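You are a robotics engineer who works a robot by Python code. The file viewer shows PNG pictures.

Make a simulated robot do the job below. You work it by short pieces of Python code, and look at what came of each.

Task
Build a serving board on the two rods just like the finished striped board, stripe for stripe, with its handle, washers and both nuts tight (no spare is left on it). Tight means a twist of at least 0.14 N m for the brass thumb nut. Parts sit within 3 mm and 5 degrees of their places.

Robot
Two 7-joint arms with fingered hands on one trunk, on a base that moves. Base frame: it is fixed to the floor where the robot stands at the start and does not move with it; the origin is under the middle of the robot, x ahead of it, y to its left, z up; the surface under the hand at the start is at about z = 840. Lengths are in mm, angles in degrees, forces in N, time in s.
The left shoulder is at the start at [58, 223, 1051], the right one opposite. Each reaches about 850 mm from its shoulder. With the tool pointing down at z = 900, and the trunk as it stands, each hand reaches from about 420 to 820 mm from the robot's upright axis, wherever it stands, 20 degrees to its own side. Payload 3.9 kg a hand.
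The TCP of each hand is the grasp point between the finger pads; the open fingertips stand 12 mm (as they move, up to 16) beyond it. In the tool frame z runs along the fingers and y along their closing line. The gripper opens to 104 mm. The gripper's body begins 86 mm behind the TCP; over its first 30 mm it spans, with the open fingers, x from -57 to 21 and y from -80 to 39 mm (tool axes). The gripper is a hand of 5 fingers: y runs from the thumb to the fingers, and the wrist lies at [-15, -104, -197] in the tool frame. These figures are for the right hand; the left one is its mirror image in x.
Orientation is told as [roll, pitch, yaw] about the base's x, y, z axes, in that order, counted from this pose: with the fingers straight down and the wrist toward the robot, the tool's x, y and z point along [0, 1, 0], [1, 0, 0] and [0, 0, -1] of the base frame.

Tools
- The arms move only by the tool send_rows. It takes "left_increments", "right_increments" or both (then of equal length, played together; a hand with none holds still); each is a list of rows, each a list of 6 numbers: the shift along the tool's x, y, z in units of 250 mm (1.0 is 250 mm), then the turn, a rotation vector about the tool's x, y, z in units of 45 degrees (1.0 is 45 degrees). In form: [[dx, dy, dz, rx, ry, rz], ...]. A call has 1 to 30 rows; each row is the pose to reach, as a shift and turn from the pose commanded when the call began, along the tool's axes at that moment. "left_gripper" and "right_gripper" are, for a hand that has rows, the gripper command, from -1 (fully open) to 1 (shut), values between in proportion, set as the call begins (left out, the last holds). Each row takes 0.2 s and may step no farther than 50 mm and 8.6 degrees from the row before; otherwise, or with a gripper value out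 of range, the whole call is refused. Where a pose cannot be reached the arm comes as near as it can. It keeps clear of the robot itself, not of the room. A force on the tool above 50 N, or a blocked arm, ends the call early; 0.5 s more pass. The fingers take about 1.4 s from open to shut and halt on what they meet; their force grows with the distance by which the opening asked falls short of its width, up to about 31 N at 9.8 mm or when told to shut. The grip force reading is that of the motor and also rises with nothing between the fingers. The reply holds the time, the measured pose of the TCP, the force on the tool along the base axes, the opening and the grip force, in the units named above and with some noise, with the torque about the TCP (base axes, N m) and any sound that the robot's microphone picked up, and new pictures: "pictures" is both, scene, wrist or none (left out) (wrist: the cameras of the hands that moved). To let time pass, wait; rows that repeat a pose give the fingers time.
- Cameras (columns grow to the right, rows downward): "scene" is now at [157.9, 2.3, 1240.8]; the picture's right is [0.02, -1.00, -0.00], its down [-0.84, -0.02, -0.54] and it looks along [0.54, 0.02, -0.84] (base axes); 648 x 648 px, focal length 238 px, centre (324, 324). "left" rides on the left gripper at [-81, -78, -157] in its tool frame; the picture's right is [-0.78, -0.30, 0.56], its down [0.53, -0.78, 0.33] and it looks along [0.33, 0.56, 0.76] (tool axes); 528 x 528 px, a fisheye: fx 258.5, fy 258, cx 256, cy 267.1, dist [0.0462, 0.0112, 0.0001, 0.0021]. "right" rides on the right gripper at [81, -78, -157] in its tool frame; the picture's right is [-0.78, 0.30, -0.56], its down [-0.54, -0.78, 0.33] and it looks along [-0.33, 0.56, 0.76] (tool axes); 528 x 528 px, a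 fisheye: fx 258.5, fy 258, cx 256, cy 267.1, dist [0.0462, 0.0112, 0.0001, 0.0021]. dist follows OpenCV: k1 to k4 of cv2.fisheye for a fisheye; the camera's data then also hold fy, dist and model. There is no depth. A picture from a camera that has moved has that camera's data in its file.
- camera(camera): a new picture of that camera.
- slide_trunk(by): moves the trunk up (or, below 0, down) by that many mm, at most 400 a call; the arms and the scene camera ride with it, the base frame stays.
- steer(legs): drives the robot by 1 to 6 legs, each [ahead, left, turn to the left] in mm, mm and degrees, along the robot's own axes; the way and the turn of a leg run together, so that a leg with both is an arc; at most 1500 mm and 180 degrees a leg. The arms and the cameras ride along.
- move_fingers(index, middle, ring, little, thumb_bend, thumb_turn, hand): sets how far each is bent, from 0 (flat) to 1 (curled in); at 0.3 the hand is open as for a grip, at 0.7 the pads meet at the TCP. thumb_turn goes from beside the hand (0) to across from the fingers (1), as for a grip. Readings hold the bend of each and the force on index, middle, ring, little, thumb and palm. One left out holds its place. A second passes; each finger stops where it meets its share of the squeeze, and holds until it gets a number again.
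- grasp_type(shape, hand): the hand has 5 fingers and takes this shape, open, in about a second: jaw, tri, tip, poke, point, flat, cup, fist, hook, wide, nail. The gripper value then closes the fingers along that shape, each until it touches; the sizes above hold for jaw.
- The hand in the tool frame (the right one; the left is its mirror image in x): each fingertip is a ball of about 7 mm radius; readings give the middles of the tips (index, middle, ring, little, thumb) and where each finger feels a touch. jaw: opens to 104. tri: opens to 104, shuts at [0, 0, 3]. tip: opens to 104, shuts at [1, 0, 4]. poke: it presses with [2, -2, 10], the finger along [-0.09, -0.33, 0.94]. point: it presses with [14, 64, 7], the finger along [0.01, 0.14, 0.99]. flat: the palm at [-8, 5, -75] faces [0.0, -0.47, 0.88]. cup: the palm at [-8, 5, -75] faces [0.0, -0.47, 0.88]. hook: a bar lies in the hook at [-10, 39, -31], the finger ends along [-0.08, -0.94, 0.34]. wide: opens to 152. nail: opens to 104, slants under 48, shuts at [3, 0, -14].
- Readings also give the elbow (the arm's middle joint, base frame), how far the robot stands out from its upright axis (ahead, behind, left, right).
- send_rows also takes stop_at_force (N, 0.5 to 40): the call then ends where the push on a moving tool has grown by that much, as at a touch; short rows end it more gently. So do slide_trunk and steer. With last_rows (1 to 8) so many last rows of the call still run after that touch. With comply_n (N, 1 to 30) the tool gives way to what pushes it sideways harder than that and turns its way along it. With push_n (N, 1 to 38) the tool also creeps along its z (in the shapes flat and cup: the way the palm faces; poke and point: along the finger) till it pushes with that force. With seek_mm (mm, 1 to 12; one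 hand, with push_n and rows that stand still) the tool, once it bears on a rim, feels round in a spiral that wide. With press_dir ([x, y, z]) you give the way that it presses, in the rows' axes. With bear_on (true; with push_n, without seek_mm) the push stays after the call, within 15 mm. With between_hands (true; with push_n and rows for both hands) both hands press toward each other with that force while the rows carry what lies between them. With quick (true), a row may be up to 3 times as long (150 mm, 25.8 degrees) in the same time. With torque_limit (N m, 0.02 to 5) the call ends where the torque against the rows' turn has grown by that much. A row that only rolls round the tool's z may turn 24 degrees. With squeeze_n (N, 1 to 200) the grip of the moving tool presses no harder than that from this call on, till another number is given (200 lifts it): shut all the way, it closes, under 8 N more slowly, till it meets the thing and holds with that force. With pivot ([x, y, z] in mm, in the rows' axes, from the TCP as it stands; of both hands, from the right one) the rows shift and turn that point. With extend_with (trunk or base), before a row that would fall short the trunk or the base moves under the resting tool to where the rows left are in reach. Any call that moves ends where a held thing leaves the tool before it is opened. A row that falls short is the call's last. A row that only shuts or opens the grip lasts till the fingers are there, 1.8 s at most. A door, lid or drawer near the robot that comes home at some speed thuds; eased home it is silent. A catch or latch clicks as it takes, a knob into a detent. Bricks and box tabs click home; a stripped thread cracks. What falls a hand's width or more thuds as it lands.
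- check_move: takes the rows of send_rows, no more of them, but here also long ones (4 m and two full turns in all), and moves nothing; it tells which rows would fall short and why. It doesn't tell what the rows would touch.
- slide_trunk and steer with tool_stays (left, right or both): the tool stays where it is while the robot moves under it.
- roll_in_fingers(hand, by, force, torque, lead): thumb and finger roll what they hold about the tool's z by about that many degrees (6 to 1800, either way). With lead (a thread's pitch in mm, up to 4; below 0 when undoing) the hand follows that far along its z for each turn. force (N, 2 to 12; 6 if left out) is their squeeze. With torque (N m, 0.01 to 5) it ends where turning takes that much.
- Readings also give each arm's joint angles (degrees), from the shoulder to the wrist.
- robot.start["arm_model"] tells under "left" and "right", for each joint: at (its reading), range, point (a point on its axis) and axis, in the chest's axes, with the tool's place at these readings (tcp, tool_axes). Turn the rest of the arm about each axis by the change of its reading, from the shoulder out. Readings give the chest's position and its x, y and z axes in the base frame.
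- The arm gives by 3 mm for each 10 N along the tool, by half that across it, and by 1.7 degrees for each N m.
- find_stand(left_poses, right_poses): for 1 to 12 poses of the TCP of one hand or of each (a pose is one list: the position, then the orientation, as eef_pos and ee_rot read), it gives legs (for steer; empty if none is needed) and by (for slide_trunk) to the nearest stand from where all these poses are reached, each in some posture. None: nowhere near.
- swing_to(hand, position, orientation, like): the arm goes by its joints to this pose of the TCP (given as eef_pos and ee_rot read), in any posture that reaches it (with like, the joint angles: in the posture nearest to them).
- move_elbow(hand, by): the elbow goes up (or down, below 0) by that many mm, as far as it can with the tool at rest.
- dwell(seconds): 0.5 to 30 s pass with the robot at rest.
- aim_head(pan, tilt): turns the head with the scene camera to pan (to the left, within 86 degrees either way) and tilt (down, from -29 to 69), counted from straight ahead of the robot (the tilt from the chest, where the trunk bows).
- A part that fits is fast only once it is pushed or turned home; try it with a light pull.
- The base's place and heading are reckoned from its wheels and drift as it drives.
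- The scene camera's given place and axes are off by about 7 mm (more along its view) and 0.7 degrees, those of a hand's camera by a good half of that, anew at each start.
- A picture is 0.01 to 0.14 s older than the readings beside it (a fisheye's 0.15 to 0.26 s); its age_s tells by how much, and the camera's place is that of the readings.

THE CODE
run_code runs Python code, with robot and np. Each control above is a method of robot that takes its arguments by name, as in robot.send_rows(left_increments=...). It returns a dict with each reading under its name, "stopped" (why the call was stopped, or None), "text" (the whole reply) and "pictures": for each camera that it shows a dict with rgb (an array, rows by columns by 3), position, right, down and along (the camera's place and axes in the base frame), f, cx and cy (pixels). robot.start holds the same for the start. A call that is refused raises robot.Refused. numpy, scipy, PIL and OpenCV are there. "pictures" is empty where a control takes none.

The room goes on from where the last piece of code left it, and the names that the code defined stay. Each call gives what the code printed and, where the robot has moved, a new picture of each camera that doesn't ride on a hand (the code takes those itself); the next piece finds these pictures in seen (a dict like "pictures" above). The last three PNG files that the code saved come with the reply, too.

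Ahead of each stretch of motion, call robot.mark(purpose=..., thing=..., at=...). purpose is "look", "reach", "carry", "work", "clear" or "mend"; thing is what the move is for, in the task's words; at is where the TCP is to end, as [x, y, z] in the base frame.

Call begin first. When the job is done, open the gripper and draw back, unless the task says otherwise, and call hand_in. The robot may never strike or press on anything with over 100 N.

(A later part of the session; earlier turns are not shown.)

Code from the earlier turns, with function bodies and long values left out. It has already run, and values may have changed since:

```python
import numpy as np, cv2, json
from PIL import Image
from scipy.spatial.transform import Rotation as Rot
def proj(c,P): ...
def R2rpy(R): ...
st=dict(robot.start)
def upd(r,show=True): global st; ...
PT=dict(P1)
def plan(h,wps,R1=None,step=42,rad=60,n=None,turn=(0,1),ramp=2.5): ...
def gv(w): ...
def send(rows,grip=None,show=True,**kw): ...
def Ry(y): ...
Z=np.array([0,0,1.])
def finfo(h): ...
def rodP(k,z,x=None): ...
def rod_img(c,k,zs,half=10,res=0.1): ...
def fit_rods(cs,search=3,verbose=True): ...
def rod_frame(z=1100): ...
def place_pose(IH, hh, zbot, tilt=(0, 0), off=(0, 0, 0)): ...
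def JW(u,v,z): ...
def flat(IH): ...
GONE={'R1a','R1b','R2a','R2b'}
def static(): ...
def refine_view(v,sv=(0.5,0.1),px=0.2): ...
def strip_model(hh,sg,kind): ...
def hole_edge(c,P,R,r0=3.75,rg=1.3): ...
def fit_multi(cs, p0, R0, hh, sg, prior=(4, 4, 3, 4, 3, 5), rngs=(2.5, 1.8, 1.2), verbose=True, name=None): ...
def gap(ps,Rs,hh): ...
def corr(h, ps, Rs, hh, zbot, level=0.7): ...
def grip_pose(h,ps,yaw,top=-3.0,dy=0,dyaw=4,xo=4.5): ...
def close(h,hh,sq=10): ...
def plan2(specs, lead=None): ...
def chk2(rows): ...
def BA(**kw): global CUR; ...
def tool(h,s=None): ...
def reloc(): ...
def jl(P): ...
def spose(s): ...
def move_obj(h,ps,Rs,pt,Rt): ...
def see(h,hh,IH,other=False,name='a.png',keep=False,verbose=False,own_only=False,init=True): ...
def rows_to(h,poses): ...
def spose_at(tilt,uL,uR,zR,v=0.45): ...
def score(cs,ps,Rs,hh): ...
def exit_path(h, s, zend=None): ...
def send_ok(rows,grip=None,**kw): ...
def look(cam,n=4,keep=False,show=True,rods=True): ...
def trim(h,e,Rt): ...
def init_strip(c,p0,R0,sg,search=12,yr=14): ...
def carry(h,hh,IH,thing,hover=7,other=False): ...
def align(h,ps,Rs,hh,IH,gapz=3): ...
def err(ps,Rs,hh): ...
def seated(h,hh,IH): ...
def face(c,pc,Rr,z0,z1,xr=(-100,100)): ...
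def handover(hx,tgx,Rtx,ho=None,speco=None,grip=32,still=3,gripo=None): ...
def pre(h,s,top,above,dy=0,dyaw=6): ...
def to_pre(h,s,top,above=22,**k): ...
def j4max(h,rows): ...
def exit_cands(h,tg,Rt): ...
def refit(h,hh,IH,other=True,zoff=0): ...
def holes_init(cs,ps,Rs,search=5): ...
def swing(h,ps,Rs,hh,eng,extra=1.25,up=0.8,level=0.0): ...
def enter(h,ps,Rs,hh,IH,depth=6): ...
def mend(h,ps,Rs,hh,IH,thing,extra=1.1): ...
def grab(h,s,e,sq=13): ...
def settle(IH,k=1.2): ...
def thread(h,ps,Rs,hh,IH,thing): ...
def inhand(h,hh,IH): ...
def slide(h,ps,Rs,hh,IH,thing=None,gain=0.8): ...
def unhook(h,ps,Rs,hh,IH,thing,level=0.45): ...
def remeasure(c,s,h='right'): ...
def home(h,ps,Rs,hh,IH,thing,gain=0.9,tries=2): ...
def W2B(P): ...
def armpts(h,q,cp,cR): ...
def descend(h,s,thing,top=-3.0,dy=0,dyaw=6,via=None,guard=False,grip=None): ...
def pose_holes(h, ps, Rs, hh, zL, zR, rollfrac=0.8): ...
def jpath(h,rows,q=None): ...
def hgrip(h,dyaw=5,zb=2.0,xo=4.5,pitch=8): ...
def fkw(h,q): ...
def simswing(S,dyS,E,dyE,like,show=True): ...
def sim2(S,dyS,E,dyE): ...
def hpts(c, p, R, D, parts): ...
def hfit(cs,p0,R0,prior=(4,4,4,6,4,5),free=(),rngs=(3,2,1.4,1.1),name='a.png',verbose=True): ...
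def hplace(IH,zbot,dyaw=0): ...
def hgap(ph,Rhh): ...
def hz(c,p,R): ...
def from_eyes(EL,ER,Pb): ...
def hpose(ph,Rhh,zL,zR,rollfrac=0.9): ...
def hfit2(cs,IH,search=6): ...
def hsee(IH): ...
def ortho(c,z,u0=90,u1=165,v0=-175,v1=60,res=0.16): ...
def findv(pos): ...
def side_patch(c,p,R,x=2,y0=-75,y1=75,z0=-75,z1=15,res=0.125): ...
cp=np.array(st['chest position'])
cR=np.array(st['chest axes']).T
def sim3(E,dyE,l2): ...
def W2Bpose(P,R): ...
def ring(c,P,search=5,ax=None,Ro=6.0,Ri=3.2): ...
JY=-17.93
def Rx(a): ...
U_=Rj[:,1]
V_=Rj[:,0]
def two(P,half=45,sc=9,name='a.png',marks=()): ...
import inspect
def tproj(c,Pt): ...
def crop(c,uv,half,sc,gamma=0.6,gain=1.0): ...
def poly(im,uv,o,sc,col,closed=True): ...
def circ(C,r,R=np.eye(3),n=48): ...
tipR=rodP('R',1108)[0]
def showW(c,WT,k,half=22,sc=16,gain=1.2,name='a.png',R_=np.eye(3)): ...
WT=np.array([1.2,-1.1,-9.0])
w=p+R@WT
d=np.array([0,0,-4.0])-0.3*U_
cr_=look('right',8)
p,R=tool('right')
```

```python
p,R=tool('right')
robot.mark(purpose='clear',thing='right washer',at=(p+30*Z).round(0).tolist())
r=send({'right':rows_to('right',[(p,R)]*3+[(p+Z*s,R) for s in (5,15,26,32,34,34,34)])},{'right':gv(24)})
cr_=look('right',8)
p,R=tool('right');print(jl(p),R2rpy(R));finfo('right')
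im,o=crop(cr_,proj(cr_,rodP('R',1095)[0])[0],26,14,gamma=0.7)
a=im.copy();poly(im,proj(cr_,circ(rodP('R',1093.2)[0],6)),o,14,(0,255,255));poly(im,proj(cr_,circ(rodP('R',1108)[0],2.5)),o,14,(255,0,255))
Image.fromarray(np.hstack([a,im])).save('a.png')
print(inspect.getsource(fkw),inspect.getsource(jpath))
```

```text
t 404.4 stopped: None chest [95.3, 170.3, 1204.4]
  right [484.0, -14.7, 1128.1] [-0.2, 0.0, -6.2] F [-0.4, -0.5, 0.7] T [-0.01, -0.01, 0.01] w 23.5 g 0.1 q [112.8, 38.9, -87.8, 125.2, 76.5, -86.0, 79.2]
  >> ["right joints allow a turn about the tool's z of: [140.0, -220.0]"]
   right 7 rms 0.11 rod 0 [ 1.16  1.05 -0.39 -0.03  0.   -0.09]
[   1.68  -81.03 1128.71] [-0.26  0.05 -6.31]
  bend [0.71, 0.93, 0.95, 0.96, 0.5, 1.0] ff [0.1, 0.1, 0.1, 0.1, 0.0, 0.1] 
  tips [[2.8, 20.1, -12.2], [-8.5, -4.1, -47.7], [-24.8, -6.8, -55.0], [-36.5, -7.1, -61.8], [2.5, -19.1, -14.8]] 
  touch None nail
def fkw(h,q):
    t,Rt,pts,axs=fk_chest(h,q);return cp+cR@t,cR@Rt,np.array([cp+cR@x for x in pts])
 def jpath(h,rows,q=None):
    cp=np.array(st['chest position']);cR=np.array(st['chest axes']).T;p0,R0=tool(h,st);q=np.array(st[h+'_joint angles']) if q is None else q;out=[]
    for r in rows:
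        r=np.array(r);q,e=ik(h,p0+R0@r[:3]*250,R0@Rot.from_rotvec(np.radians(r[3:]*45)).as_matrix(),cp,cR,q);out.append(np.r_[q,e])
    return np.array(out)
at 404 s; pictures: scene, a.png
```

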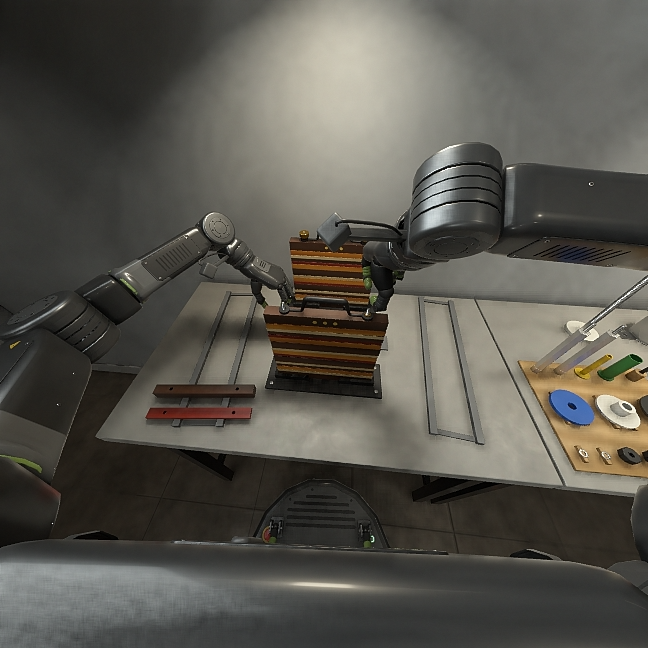

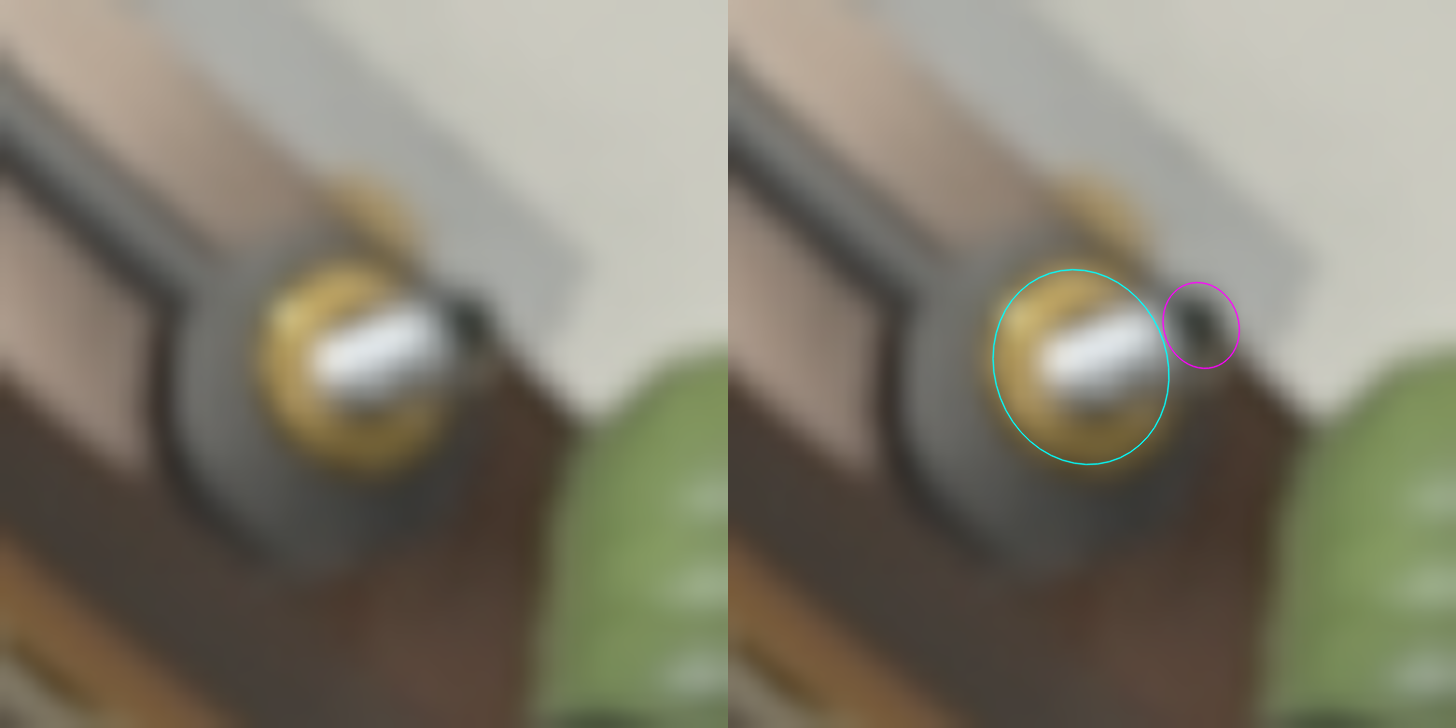

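```python
def boxd(P,lo,hi):
    d=np.maximum(np.maximum(np.array(lo)-P,P-np.array(hi)),0);return np.linalg.norm(d,axis=-1)
def obst(Pj):
    return np.minimum.reduce([boxd(Pj,[-12,-120,840],[12,120,1086]),boxd(Pj,[-6,-47,1086],[6,47,1128]),boxd(Pj,[-13,-93,1086],[13,93,1109]),boxd(Pj,[252,-120,840],[282,120,1128])])
def clear_path(h,rows,every=1):
    global cp,cR
    cp=np.array(st['chest position']);cR=np.array(st['chest axes']).T
    J=jpath(h,rows);p,R=tool(h);sx=1 if h=='right' else -1
    for rw,q in list(zip(rows,J))[::every]:
        pp=p+R@(np.array(rw[:3])*250);RR=R@Rot.from_rotvec(np.radians(np.array(rw[3:])*45)).as_matrix()
        t,Rt,pts=fkw(h,q[:7]);off=pp-t
        el=pts[3]+off;wr=pp+RR@[-15*sx,-104,-197]
        seg=np.array([jl(el+(wr-el)*s) for s in np.linspace(0,1,30)])
        cam=jl(pp+RR@[81*sx,-78,-157])
        body=np.array([jl(pp+RR@[x*sx,y,z]) for x in(-57,21) for y,z in((-80,-86),(39,-86),(-80,-116),(-68,-40),(65,-30))])
        print(jl(pp).round(0),'q',q[:7].round(0),'e%.1f'%q[7],'fore %.0f cam %.0f body %.0f'%(obst(seg).min(),obst(cam),obst(body).min()),'elbow',jl(el).round(0))
p,R=tool('right')
NL=PT['nL'].copy();print(jl(NL))
Rn=Ry(JY+97)
tg=NL-Rn@[1,0,0];tg[2]=882
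wps=[JW(60,-80,1140),JW(125,-50,1110),JW(131,-8,980),tg]
rows=plan('right',wps,Rn,step=40,rad=50,turn=(0.03,0.5))
print(len(rows),chk2({'right':rows})[:100])
clear_path('right',rows)
```

```text
[128.79  -2.44 861.41]
27 every row is in reach
right fingertips at the last pose, as now bent (base frame): [[630.0, 41.0, 89
[   6.  -81. 1130.] q [112.  39. -88. 124.  76. -86.  79.] e0.0 fore 227 cam 178 body 67 elbow [-112. -418. 1303.]
[  16.  -81. 1131.] q [112.  39. -88. 122.  76. -84.  75.] e0.0 fore 226 cam 176 body 72 elbow [-112. -419. 1300.]
[  30.  -80. 1133.] q [110.  40. -87. 119.  77. -79.  64.] e0.0 fore 226 cam 175 body 68 elbow [-114. -426. 1292.]
[  44.  -78. 1134.] q [109.  41. -86. 115.  79. -75.  53.] e0.0 fore 226 cam 173 body 66 elbow [-114. -430. 1284.]
[  59.  -76. 1134.] q [107.  41. -85. 111.  82. -71.  42.] e0.0 fore 227 cam 169 body 65 elbow [-112. -431. 1276.]
[  72.  -72. 1132.] q [105.  41. -84. 107.  86. -68.  30.] e0.0 fore 227 cam 165 body 63 elbow [-108. -428. 1268.]
[  86.  -68. 1128.] q [103.  40. -83. 102.  90. -67.  19.] e0.0 fore 226 cam 161 body 62 elbow [-102. -422. 1259.]
[  98.  -63. 1122.] q [100.  38. -82.  96.  94. -66.   7.] e0.0 fore 223 cam 156 body 63 elbow [ -95. -413. 1250.]
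[ 108.  -57. 1114.] q [ 98.  36. -80.  91.  98. -66.  -4.] e0.0 fore 219 cam 150 body 66 elbow [ -87. -402. 1240.]
[ 116.  -51. 1104.] q [ 95.  33. -79.  86. 102. -68. -16.] e0.0 fore 213 cam 143 body 61 elbow [ -80. -390. 1229.]
[ 122.  -45. 1092.] q [ 93.  31. -78.  81. 105. -70. -26.] e0.0 fore 206 cam 136 body 62 elbow [ -73. -377. 1219.]
[ 125.  -40. 1079.] q [ 91.  28. -77.  76. 108. -72. -36.] e0.0 fore 191 cam 130 body 65 elbow [ -67. -363. 1210.]
[ 127.  -36. 1065.] q [ 90.  25. -76.  71. 110. -75. -45.] e0.0 fore 171 cam 122 body 64 elbow [ -62. -349. 1201.]
[ 128.  -31. 1052.] q [ 88.  24. -76.  69. 111. -76. -50.] e0.0 fore 155 cam 112 body 59 elbow [ -59. -340. 1194.]
[ 128.  -27. 1038.] q [ 87.  23. -77.  69. 110. -75. -50.] e0.0 fore 144 cam 99 body 57 elbow [ -59. -337. 1187.]
[ 129.  -22. 1024.] q [ 86.  23. -77.  68. 110. -74. -51.] e0.0 fore 134 cam 87 body 57 elbow [ -58. -334. 1180.]
[ 130.  -18. 1010.] q [ 85.  22. -78.  68. 109. -73. -52.] e0.0 fore 124 cam 75 body 56 elbow [ -58. -331. 1174.]
[130. -15. 996.] q [ 84.  22. -78.  67. 108. -72. -52.] e0.0 fore 115 cam 65 body 56 elbow [ -58. -328. 1167.]
[130. -12. 982.] q [ 82.  21. -78.  67. 108. -70. -53.] e0.0 fore 107 cam 56 body 55 elbow [ -58. -326. 1160.]
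[130.  -9. 968.] q [ 81.  21. -79.  66. 107. -69. -54.] e0.0 fore 101 cam 49 body 55 elbow [ -58. -323. 1153.]
[131.  -7. 954.] q [ 80.  20. -79.  66. 107. -68. -55.] e0.0 fore 97 cam 47 body 55 elbow [ -59. -321. 1146.]
[130.  -6. 940.] q [ 79.  20. -80.  65. 106. -67. -55.] e0.0 fore 94 cam 47 body 55 elbow [ -60. -318. 1139.]
[130.  -5. 925.] q [ 77.  19. -80.  64. 106. -66. -56.] e0.0 fore 94 cam 47 body 55 elbow [ -61. -316. 1132.]
[130.  -4. 911.] q [ 76.  19. -80.  63. 106. -65. -58.] e0.0 fore 94 cam 47 body 56 elbow [ -62. -314. 1125.]
[130.  -3. 896.] q [ 75.  18. -81.  62. 105. -64. -59.] e0.0 fore 90 cam 47 body 56 elbow [ -63. -311. 1118.]
[130.  -3. 886.] q [ 74.  18. -81.  61. 105. -64. -60.] e0.0 fore 87 cam 47 body 56 elbow [ -64. -309. 1113.]
[130.  -2. 882.] q [ 74.  18. -81.  61. 105. -63. -60.] e0.0 fore 87 cam 47 body 56 elbow [ -65. -308. 1111.]
at 404 s; pictures: scene
```

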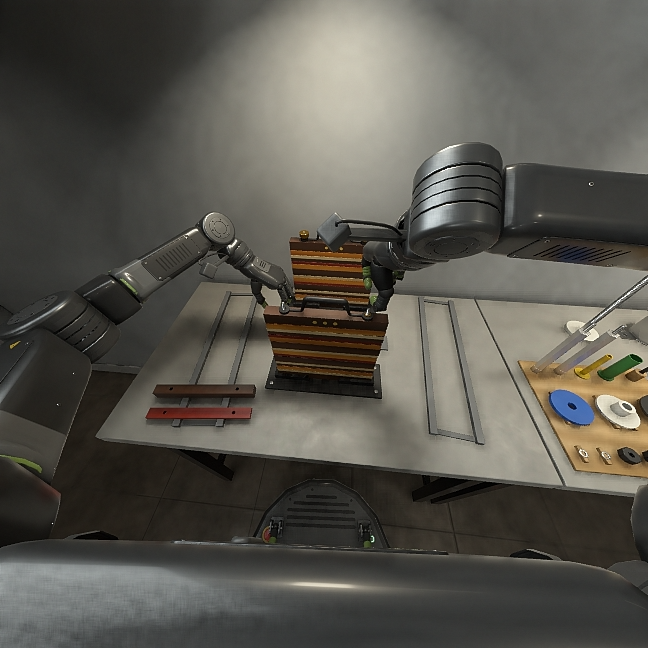

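```python
robot.mark(purpose='reach',thing='brass thumb nut for the right rod',at=tg.round(0).tolist())
upd(robot.grasp_type(shape='tip',hand='right'),False)
rows=plan('right',wps,Rn,step=40,rad=50,turn=(0.03,0.5))
r=send_ok({'right':rows+[rows[-1]]*3},{'right':gv(44)})
finfo('right')
cr_=look('right',6);cl=look('left',4)
p,R=tool('right');print(jl(p),R2rpy(R))
tips=np.array(st['right_fingertips'])
two(NL+Z*5,half=45,sc=7,marks=[(p+R@tips[0],7),(p+R@tips[4],7),(NL,2)])
```

```text
t 411.5 stopped: None chest [95.3, 169.3, 1201.2]
  right [627.4, 19.4, 880.6] [0.2, -0.1, 79.4] F [0.8, 0.1, -0.7] T [-0.02, 0.02, 0.0] w 42.4 g 0.1 q [74.9, 19.0, -82.5, 62.9, 106.8, -62.7, -59.4]
  >> ["right joints allow a turn about the tool's z of: [180.0, -40.0]"]
  bend [0.53, 0.93, 0.95, 0.96, 0.53, 1.0] ff [0.1, 0.0, 0.1, 0.1, 0.0, 0.0] 
  tips [[0.5, 29.2, 3.3], [-8.9, -3.9, -46.5], [-24.8, -6.8, -55.0], [-36.0, -8.3, -60.7], [0.3, -30.3, 2.5]] 
  touch None tip
   right 3 rms 0.15 rod 0 [-0.04  1.7  -0.69  0.06 -0.03  0.12]
   left 6 rms 0.16 rod 0 [-2.23  0.81  0.23  0.   -0.02 -0.06]
[128.92  -4.78 880.48] [ 0.3  -0.17 79.19]
at 412 s; pictures: scene, a.png
```

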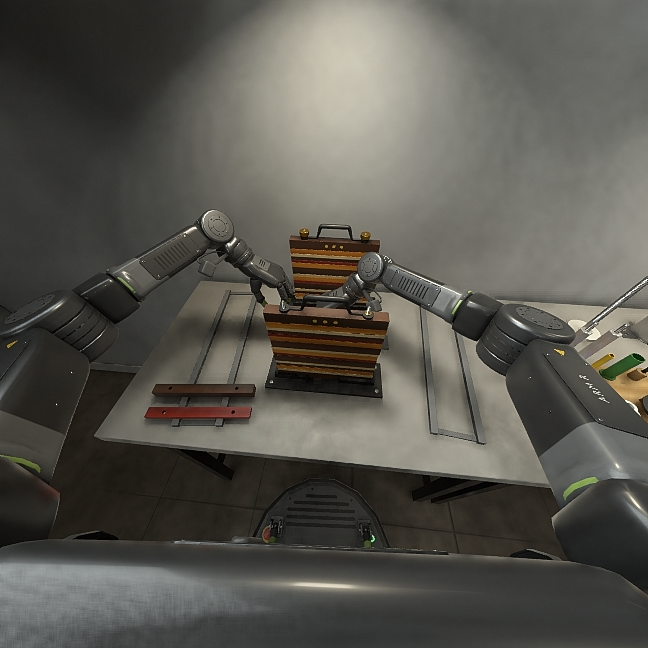

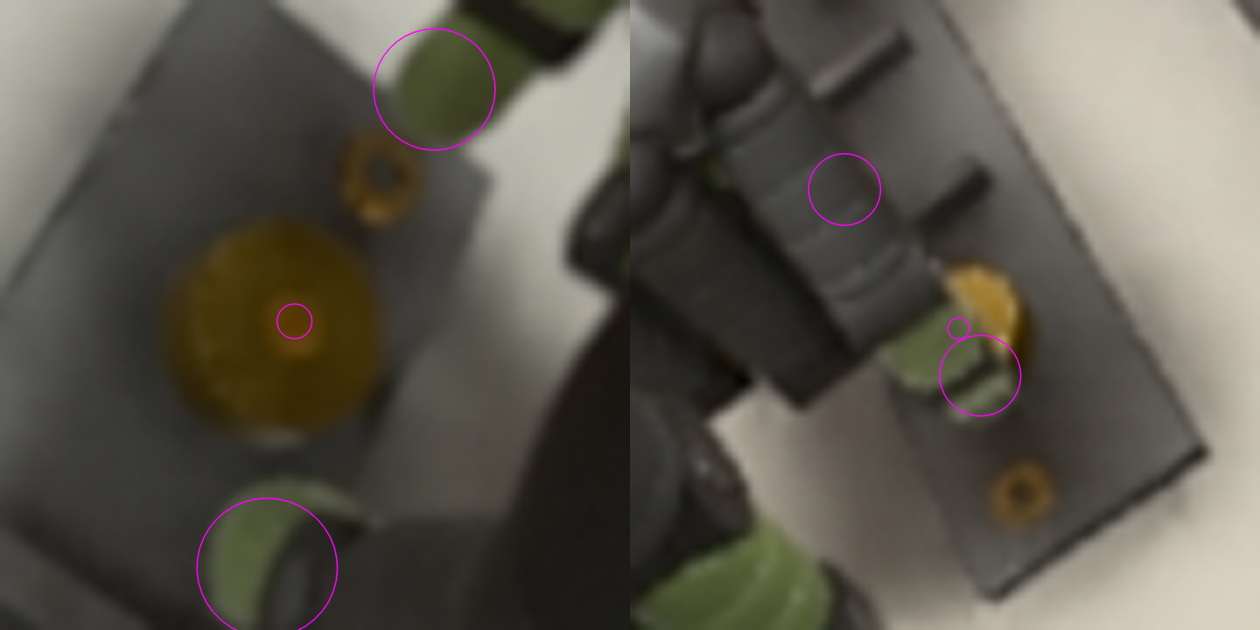

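```python
def nutov(c,Ctop,Rn_=np.eye(3),r=12.0,h=10,half=26,sc=13,gain=1.3,extra=None):
    im,o=crop(c,proj(c,Ctop+Rn_[:,2]*-4)[0],half,sc,gamma=0.7,gain=gain);a=im.copy()
    poly(im,proj(c,circ(Ctop,r,Rn_)),o,sc,(0,255,255));poly(im,proj(c,circ(Ctop-Rn_[:,2]*h,r,Rn_)),o,sc,(0,255,255));poly(im,proj(c,circ(Ctop,2.5,Rn_)),o,sc,(0,255,255))
    if extra:
        for C,rr in extra: poly(im,proj(c,circ(C,rr)),o,sc,(255,0,255))
    return np.hstack([a,im])
Image.fromarray(nutov(cr_,NL)).save('b.png')
GONE.add('nL')
p,R=tool('right');PC=np.array([-0.5,-0.5,0.9])
tg=NL-Rn@PC;tg[2]=858
rows=plan('right',[np.r_[tg[:2],874],tg],Rn,step=8,rad=5)
r=send_ok({'right':rows+[rows[-1]]*3},{'right':gv(35)},stop_at_force=4)
finfo('right')
cr_=look('right',6);cl=look('left',4)
p,R=tool('right');print(jl(p),R2rpy(R),R.T@(NL-p))
Image.fromarray(nutov(cr_,NL,half=30,sc=11)).save('a.png')
```

```text
t 413.4 stopped: None chest [95.2, 169.3, 1201.2]
  right [627.8, 22.8, 859.3] [-0.2, -0.1, 79.5] F [0.0, 0.4, 0.2] T [-0.01, 0.0, -0.03] w 35.7 g 0.2 q [72.6, 18.0, -82.6, 61.3, 105.6, -61.1, -61.1]
  >> ["right joints allow a turn about the tool's z of: [170.0, -40.0]"]
  bend [0.56, 0.93, 0.95, 0.96, 0.56, 1.0] ff [0.4, 0.0, 0.1, 0.1, 0.0, 0.0] 
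  tips [[-0.6, 24.8, 4.2], [-8.9, -3.9, -46.5], [-24.8, -6.8, -55.0], [-35.6, -7.8, -62.3], [0.3, -25.9, 2.9]] 
  touch [[-4.9, 26.0, 11.3], None, None, None, None] tip
   right 3 rms 0.20 rod 0 [-1.4   1.98  0.54 -0.01  0.02  0.18]
   left 7 rms 0.23 rod 0 [-2.25  0.8   0.19 -0.01 -0.02 -0.05]
[127.96  -1.54 857.42] [-0.11 -0.16 79.19] [-0.72 -0.98 -3.99]
at 413 s; pictures: scene, b.png, a.png
```

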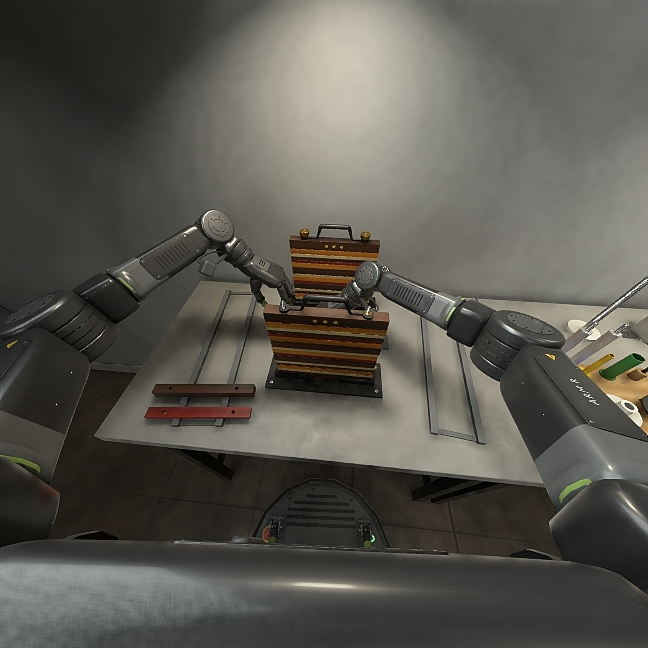

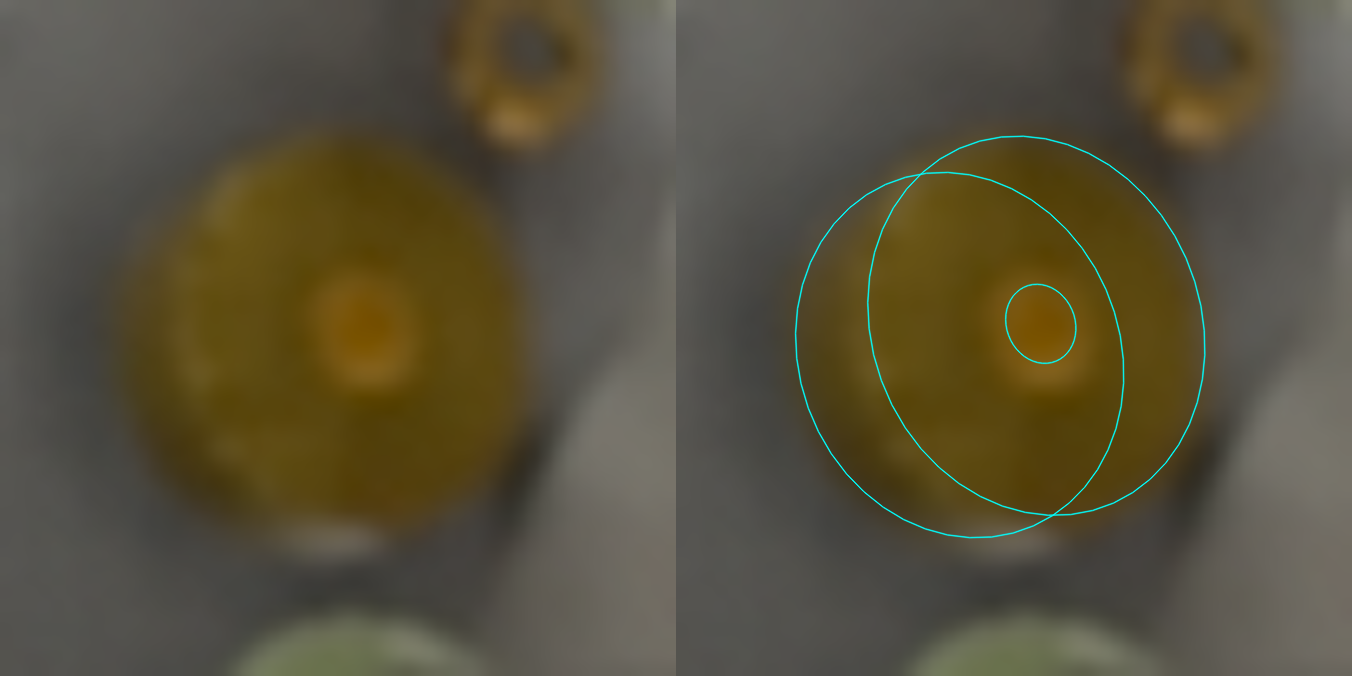

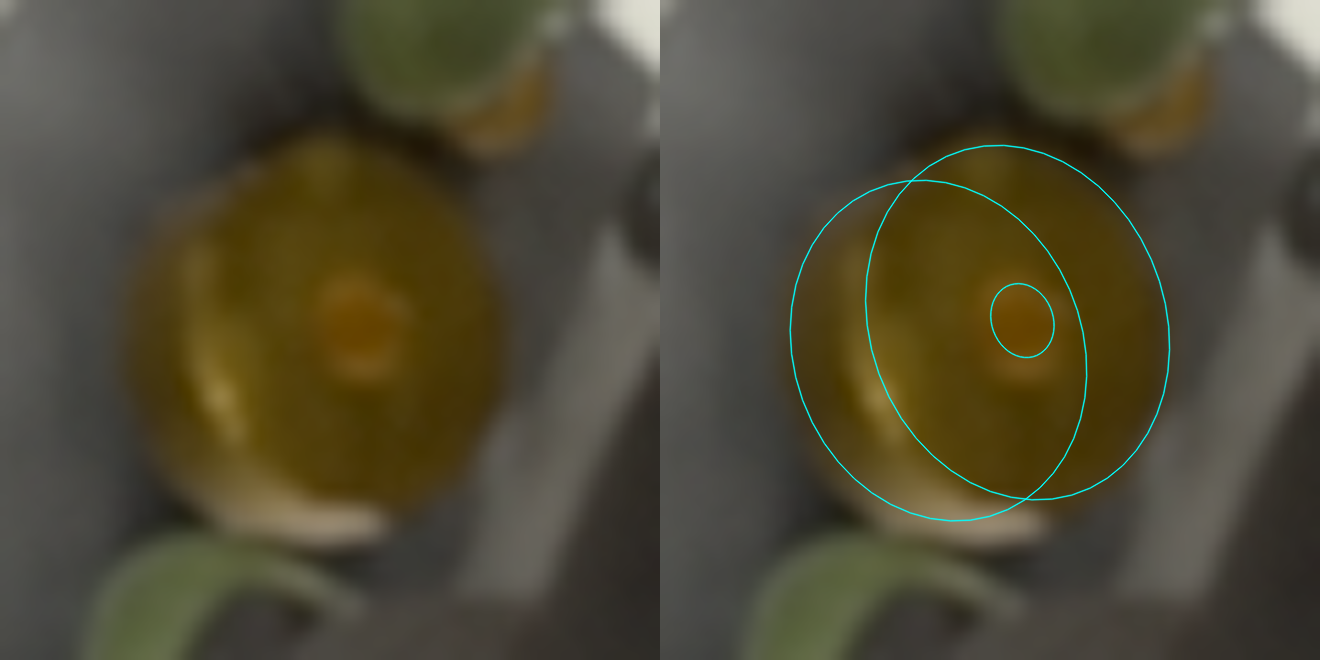

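```python
p,R=tool('right')
p1=p+1.2*Z
r=send({'right':rows_to('right',[(p1,R)]*4)},{'right':1},squeeze_n=8)
finfo('right')
cgrip=look('right',6)
p,R=tool('right');print(jl(p),R2rpy(R),R.T@(NL-p))
Image.fromarray(nutov(cgrip,NL,r=13,half=30,sc=11)).save('b.png')
```

```text
t 414.7 stopped: None chest [95.4, 169.3, 1201.2]
  right [627.5, 22.0, 859.7] [-0.2, 0.0, 79.4] F [-0.1, 0.5, 0.2] T [0.05, 0.02, -0.01] w 20.5 g 8.2 q [72.7, 18.1, -82.5, 61.4, 105.6, -61.2, -61.0]
  >> ["right joints allow a turn about the tool's z of: [170.0, -40.0]"]
  bend [0.62, 0.95, 0.97, 0.99, 0.61, 1.0] ff [6.5, 0.0, 0.0, 0.0, 6.5, 0.0] 
  tips [[1.4, 15.7, 3.1], [-9.4, -3.4, -51.1], [-24.3, -7.5, -58.7], [-35.1, -7.9, -64.4], [0.0, -19.5, 2.8]] 
  touch [[1.7, 11.2, 4.5], None, None, None, [-0.9, -13.9, 2.4]] tip
   right 3 rms 0.19 rod 0 [-1.23  1.62  0.27 -0.02  0.03 -0.12]
[127.95  -2.19 858.36] [-0.3   0.04 79.31] [-0.81 -0.36 -3.04]
at 415 s; pictures: scene, b.png
```

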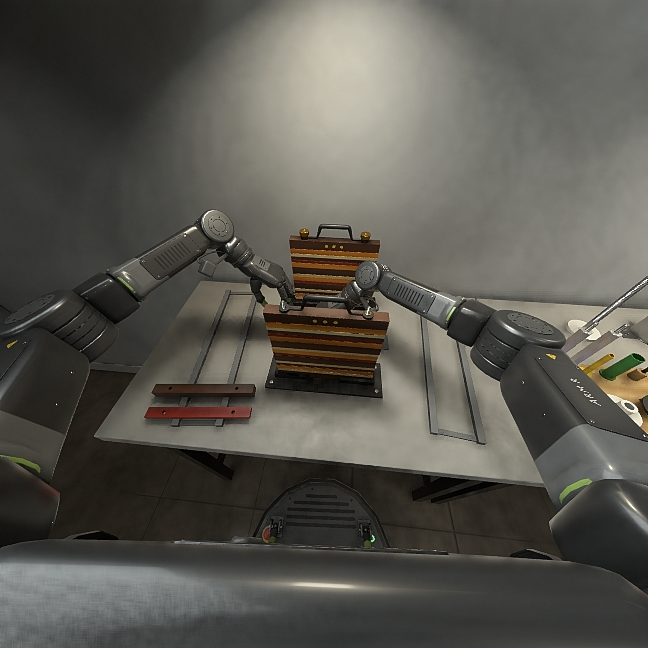

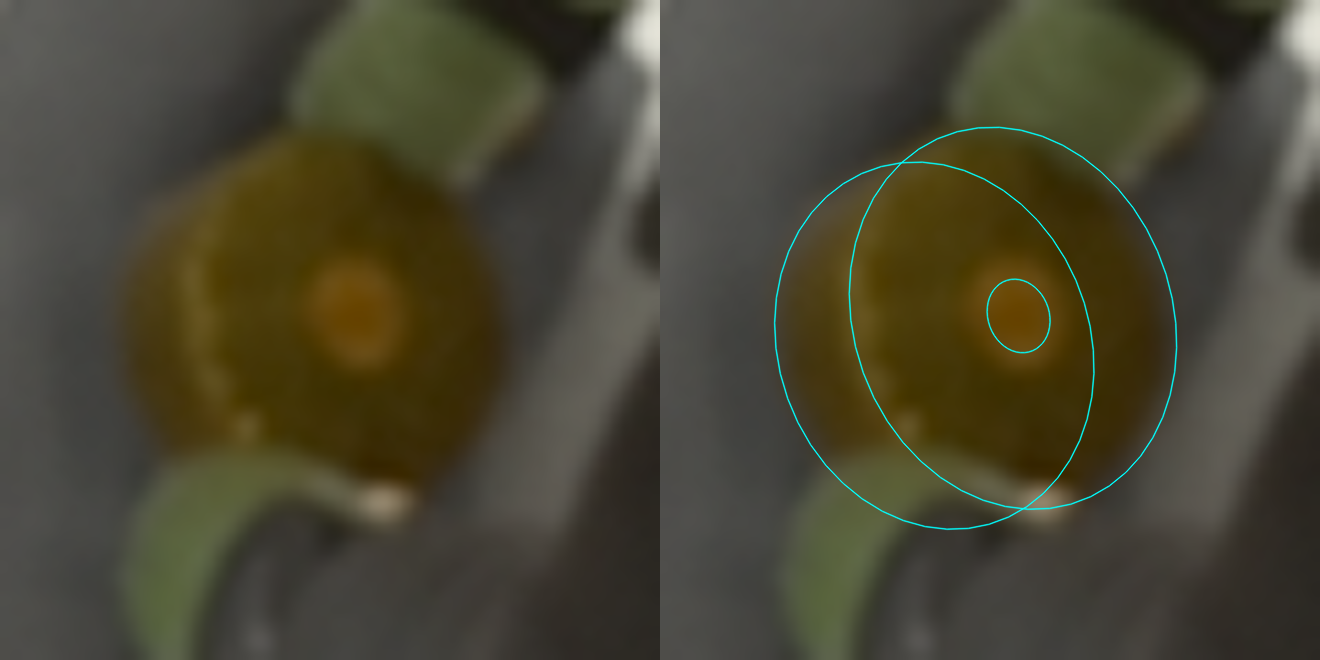

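```python
p,R=tool('right')
NT=np.array([-0.6,-0.2,-3.05])   # nut top centre in tool frame
R0_=Ry(JY+12)
tg=tipR+Z*(14.2+8)-R0_@NT;print(jl(tg))
wps=[JW(131,-6,980),JW(125,-50,1120),JW(55,-80,1152),tg+Z*18+U_*5,tg]
rows=plan('right',wps,R0_,step=45,rad=45,turn=(0.42,0.92))
print(len(rows));clear_path('right',rows,2)
robot.mark(purpose='carry',thing='brass thumb nut for the right rod',at=tg.round(0).tolist())
r=send_ok({'right':rows+[rows[-1]]*min(3,30-len(rows))})
if len(rows)>27: upd(robot.dwell(seconds=0.5),False)
finfo('right')
cr_=look('right',8)
p,R=tool('right');print(jl(p),R2rpy(R),jl(p+R@NT))
Image.fromarray(nutov(cr_,p+R@NT,-R,r=12.5,half=34,sc=10,gain=1.0,extra=[(rodP('R',1108)[0],2.5),(rodP('R',1100)[0],2.5),(rodP('R',1093.2)[0],6)])).save('a.png')
```

```text
[   0.06  -79.34 1127.15]
25
[128.  -2. 864.] q [ 73.  18. -82.  61. 106. -62. -61.] e0.0 fore 86 cam 45 body 58 elbow [ -64. -308. 1102.]
[129.  -3. 894.] q [ 76.  19. -82.  63. 106. -64. -58.] e0.0 fore 90 cam 45 body 57 elbow [ -61. -314. 1117.]
[130.  -4. 929.] q [ 79.  20. -81.  65. 107. -66. -56.] e0.0 fore 95 cam 45 body 56 elbow [ -58. -319. 1135.]
[130.  -7. 964.] q [ 82.  20. -80.  67. 108. -69. -54.] e0.0 fore 100 cam 47 body 56 elbow [ -56. -323. 1152.]
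[130. -13. 999.] q [ 85.  21. -79.  68. 110. -71. -52.] e0.0 fore 117 cam 65 body 56 elbow [ -56. -328. 1169.]
[ 129.  -23. 1033.] q [ 88.  24. -78.  70. 110. -73. -47.] e0.0 fore 143 cam 91 body 60 elbow [ -58. -340. 1186.]
[ 127.  -33. 1066.] q [ 92.  29. -80.  79. 105. -67. -28.] e0.0 fore 184 cam 110 body 57 elbow [ -67. -367. 1208.]
[ 123.  -44. 1099.] q [ 97.  32. -81.  87.  99. -65.  -7.] e0.0 fore 205 cam 133 body 50 elbow [ -78. -387. 1232.]
[ 106.  -57. 1126.] q [103.  36. -83.  96.  91. -66.  16.] e0.0 fore 223 cam 156 body 66 elbow [ -91. -406. 1256.]
[  77.  -70. 1141.] q [107.  39. -85. 106.  84. -72.  39.] e0.0 fore 231 cam 173 body 70 elbow [-105. -420. 1275.]
[  44.  -79. 1149.] q [112.  39. -86. 115.  80. -80.  61.] e0.0 fore 237 cam 185 body 74 elbow [-112. -421. 1294.]
[  10.  -79. 1141.] q [114.  38. -87. 122.  79. -86.  77.] e0.0 fore 236 cam 187 body 77 elbow [-112. -416. 1305.]
[   0.  -79. 1127.] q [113.  38. -87. 125.  77. -86.  79.] e0.0 fore 227 cam 179 body 61 elbow [-111. -418. 1300.]
t 420.5 stopped: None chest [94.3, 170.3, 1202.5]
  right [481.7, -11.6, 1128.5] [0.1, 0.0, -5.8] F [-0.7, 0.5, 0.3] T [0.01, 0.01, 0.02] w 19.8 g 8.5 q [116.7, 38.3, -91.2, 125.2, 78.3, -83.3, 80.5]
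  >> ["right joints allow a turn about the tool's z of: [140.0, -220.0]"]
  bend [0.62, 1.0, 1.0, 1.0, 0.61, 1.0] ff [6.9, 0.1, 0.1, 0.1, 6.9, 0.0] 
  tips [[0.2, 16.2, 4.1], [-7.5, -1.6, -58.2], [-24.3, -4.1, -65.8], [-36.4, -5.2, -71.2], [0.0, -19.5, 2.8]] 
  touch [[1.8, 11.3, 4.1], None, None, None, [-1.2, -12.5, 2.7]] tip
   right 8 rms 0.18 rod 0 [-0.16 -0.28 -0.8  -0.16  0.1   0.03]
[  -1.65  -77.3  1129.17] [-0.    0.06 -6.11] [  -1.72  -77.93 1132.22]
at 421 s; pictures: scene, a.png
```

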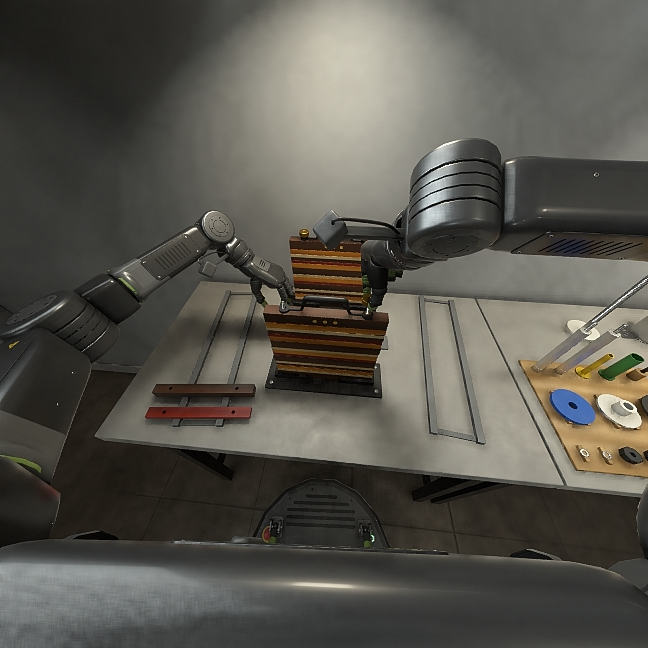

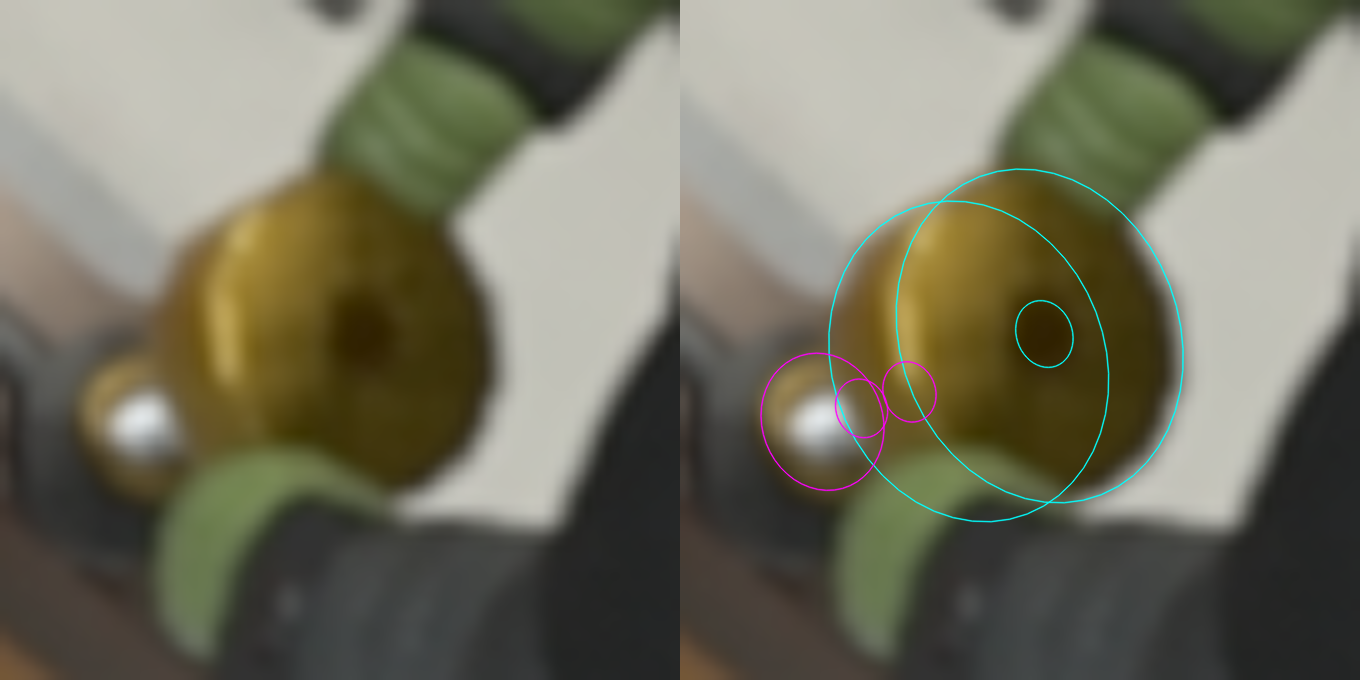

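```python
NT=np.array([-0.4,-0.1,-3.05])
p,R=tool('right');w=p+R@NT
d=tipR+Z*(14.2+2)-w;print(d)
d[:2]*=1.15
r=send({'right':rows_to('right',[(p+d*[0.8,0.8,0.4],R),(p+d,R)]+[(p+d,R)]*3)})
cr_=look('right',8)
p,R=tool('right');print(jl(p),R2rpy(R),jl(p+R@NT))
def nv(k='R',name='a.png',c=None):
    c=cr_ if c is None else c
    p,R=c['tool']
    Image.fromarray(nutov(c,p+R@NT,-R,r=12.5,half=34,sc=10,gain=1.0,extra=[(rodP(k,1108)[0],2.5),(rodP(k,1093.2)[0],6),(rodP(k,1091.6)[0],12)])).save(name)
nv()
```

```text
[ 0.88 -2.65 -8.02]
t 421.6 stopped: None chest [94.4, 170.3, 1202.5]
  right [483.3, -13.9, 1119.9] [0.1, 0.0, -5.8] F [-0.2, -0.7, 0.0] T [-0.02, 0.02, 0.03] w 19.8 g 8.2 q [115.7, 38.9, -91.9, 125.6, 76.9, -82.7, 80.4]
  >> ["right joints allow a turn about the tool's z of: [140.0, -230.0]"]
   right 7 rms 0.18 rod 0 [ 0.78  0.5  -0.32 -0.04  0.06  0.02]
[   1.03  -79.98 1120.49] [ 0.05 -0.   -6.02] [   1.01  -80.4  1123.54]
at 422 s; pictures: scene, a.png
```

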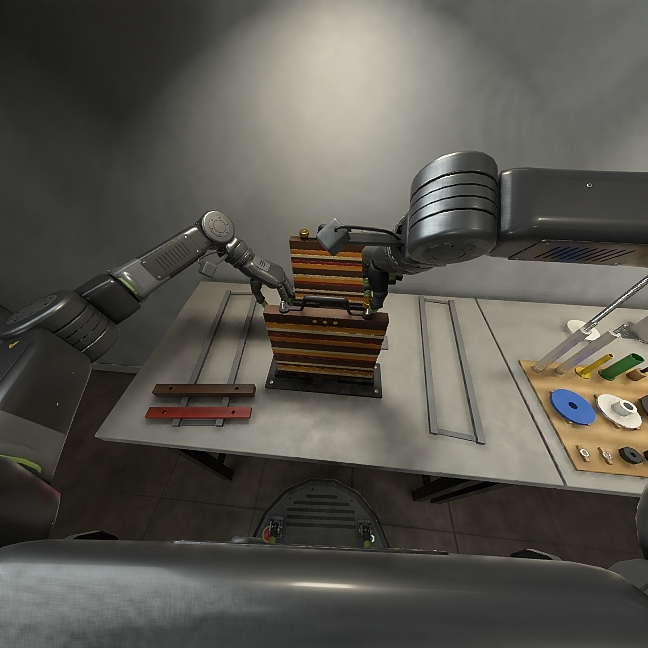

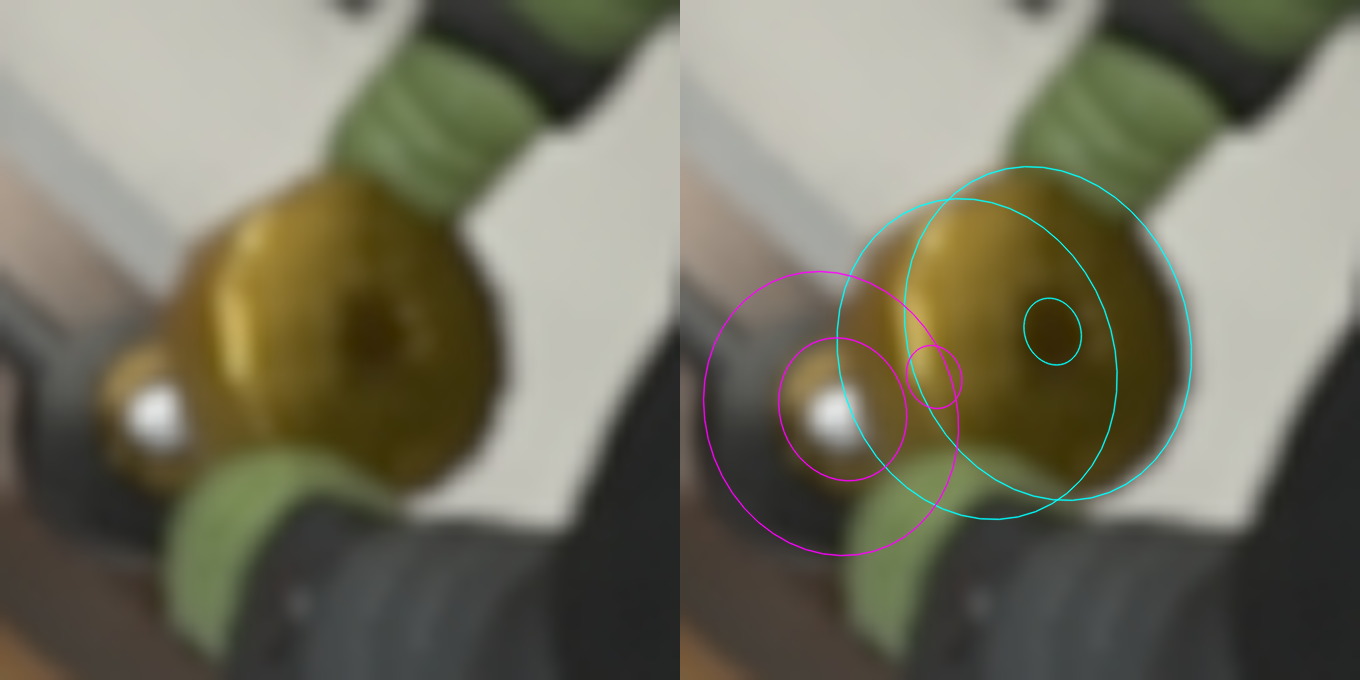

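```python
p,R=tool('right')
d=-1.0*U_+0.45*V_
poses=[(p+d-Z*s,R) for s in (0.3,1.2,2.2,3.2,4.2,5.2,6.2,7.2)]
r=send({'right':rows_to('right',poses+[poses[-1]]*3)},stop_at_force=2.0)
if st['stopped']: upd(robot.dwell(seconds=0.5))
cr_=look('right',8)
p,R=tool('right');print(jl(p),R2rpy(R),jl(p+R@NT));finfo('right')
nv()
```

```text
t 424.0 stopped: None chest [94.4, 170.3, 1202.5]
  right [482.2, -12.8, 1115.8] [0.1, 0.0, -5.8] F [-0.1, 0.4, -0.5] T [-0.01, 0.0, -0.02] w 19.8 g 8.0 q [114.9, 38.9, -92.3, 126.3, 75.9, -82.5, 81.2]
  >> ["right joints allow a turn about the tool's z of: [140.0, -230.0]"]
   right 7 rms 0.15 rod 0 [ 0.2   1.06  2.05 -0.11  0.02 -0.  ]
[   0.25  -79.81 1113.96] [ 0.05  0.08 -6.03] [   0.24  -80.22 1117.01]
  bend [0.62, 1.0, 1.0, 1.0, 0.61, 1.0] ff [6.8, 0.0, 0.1, 0.1, 6.8, 0.1] 
  tips [[0.2, 16.2, 4.1], [-7.5, -1.6, -58.2], [-24.3, -4.1, -65.8], [-36.4, -5.2, -71.2], [0.0, -19.5, 2.8]] 
  touch [[0.4, 10.8, 4.2], None, None, None, [-0.6, -13.4, 3.6]] tip
at 424 s; pictures: scene, a.png
```

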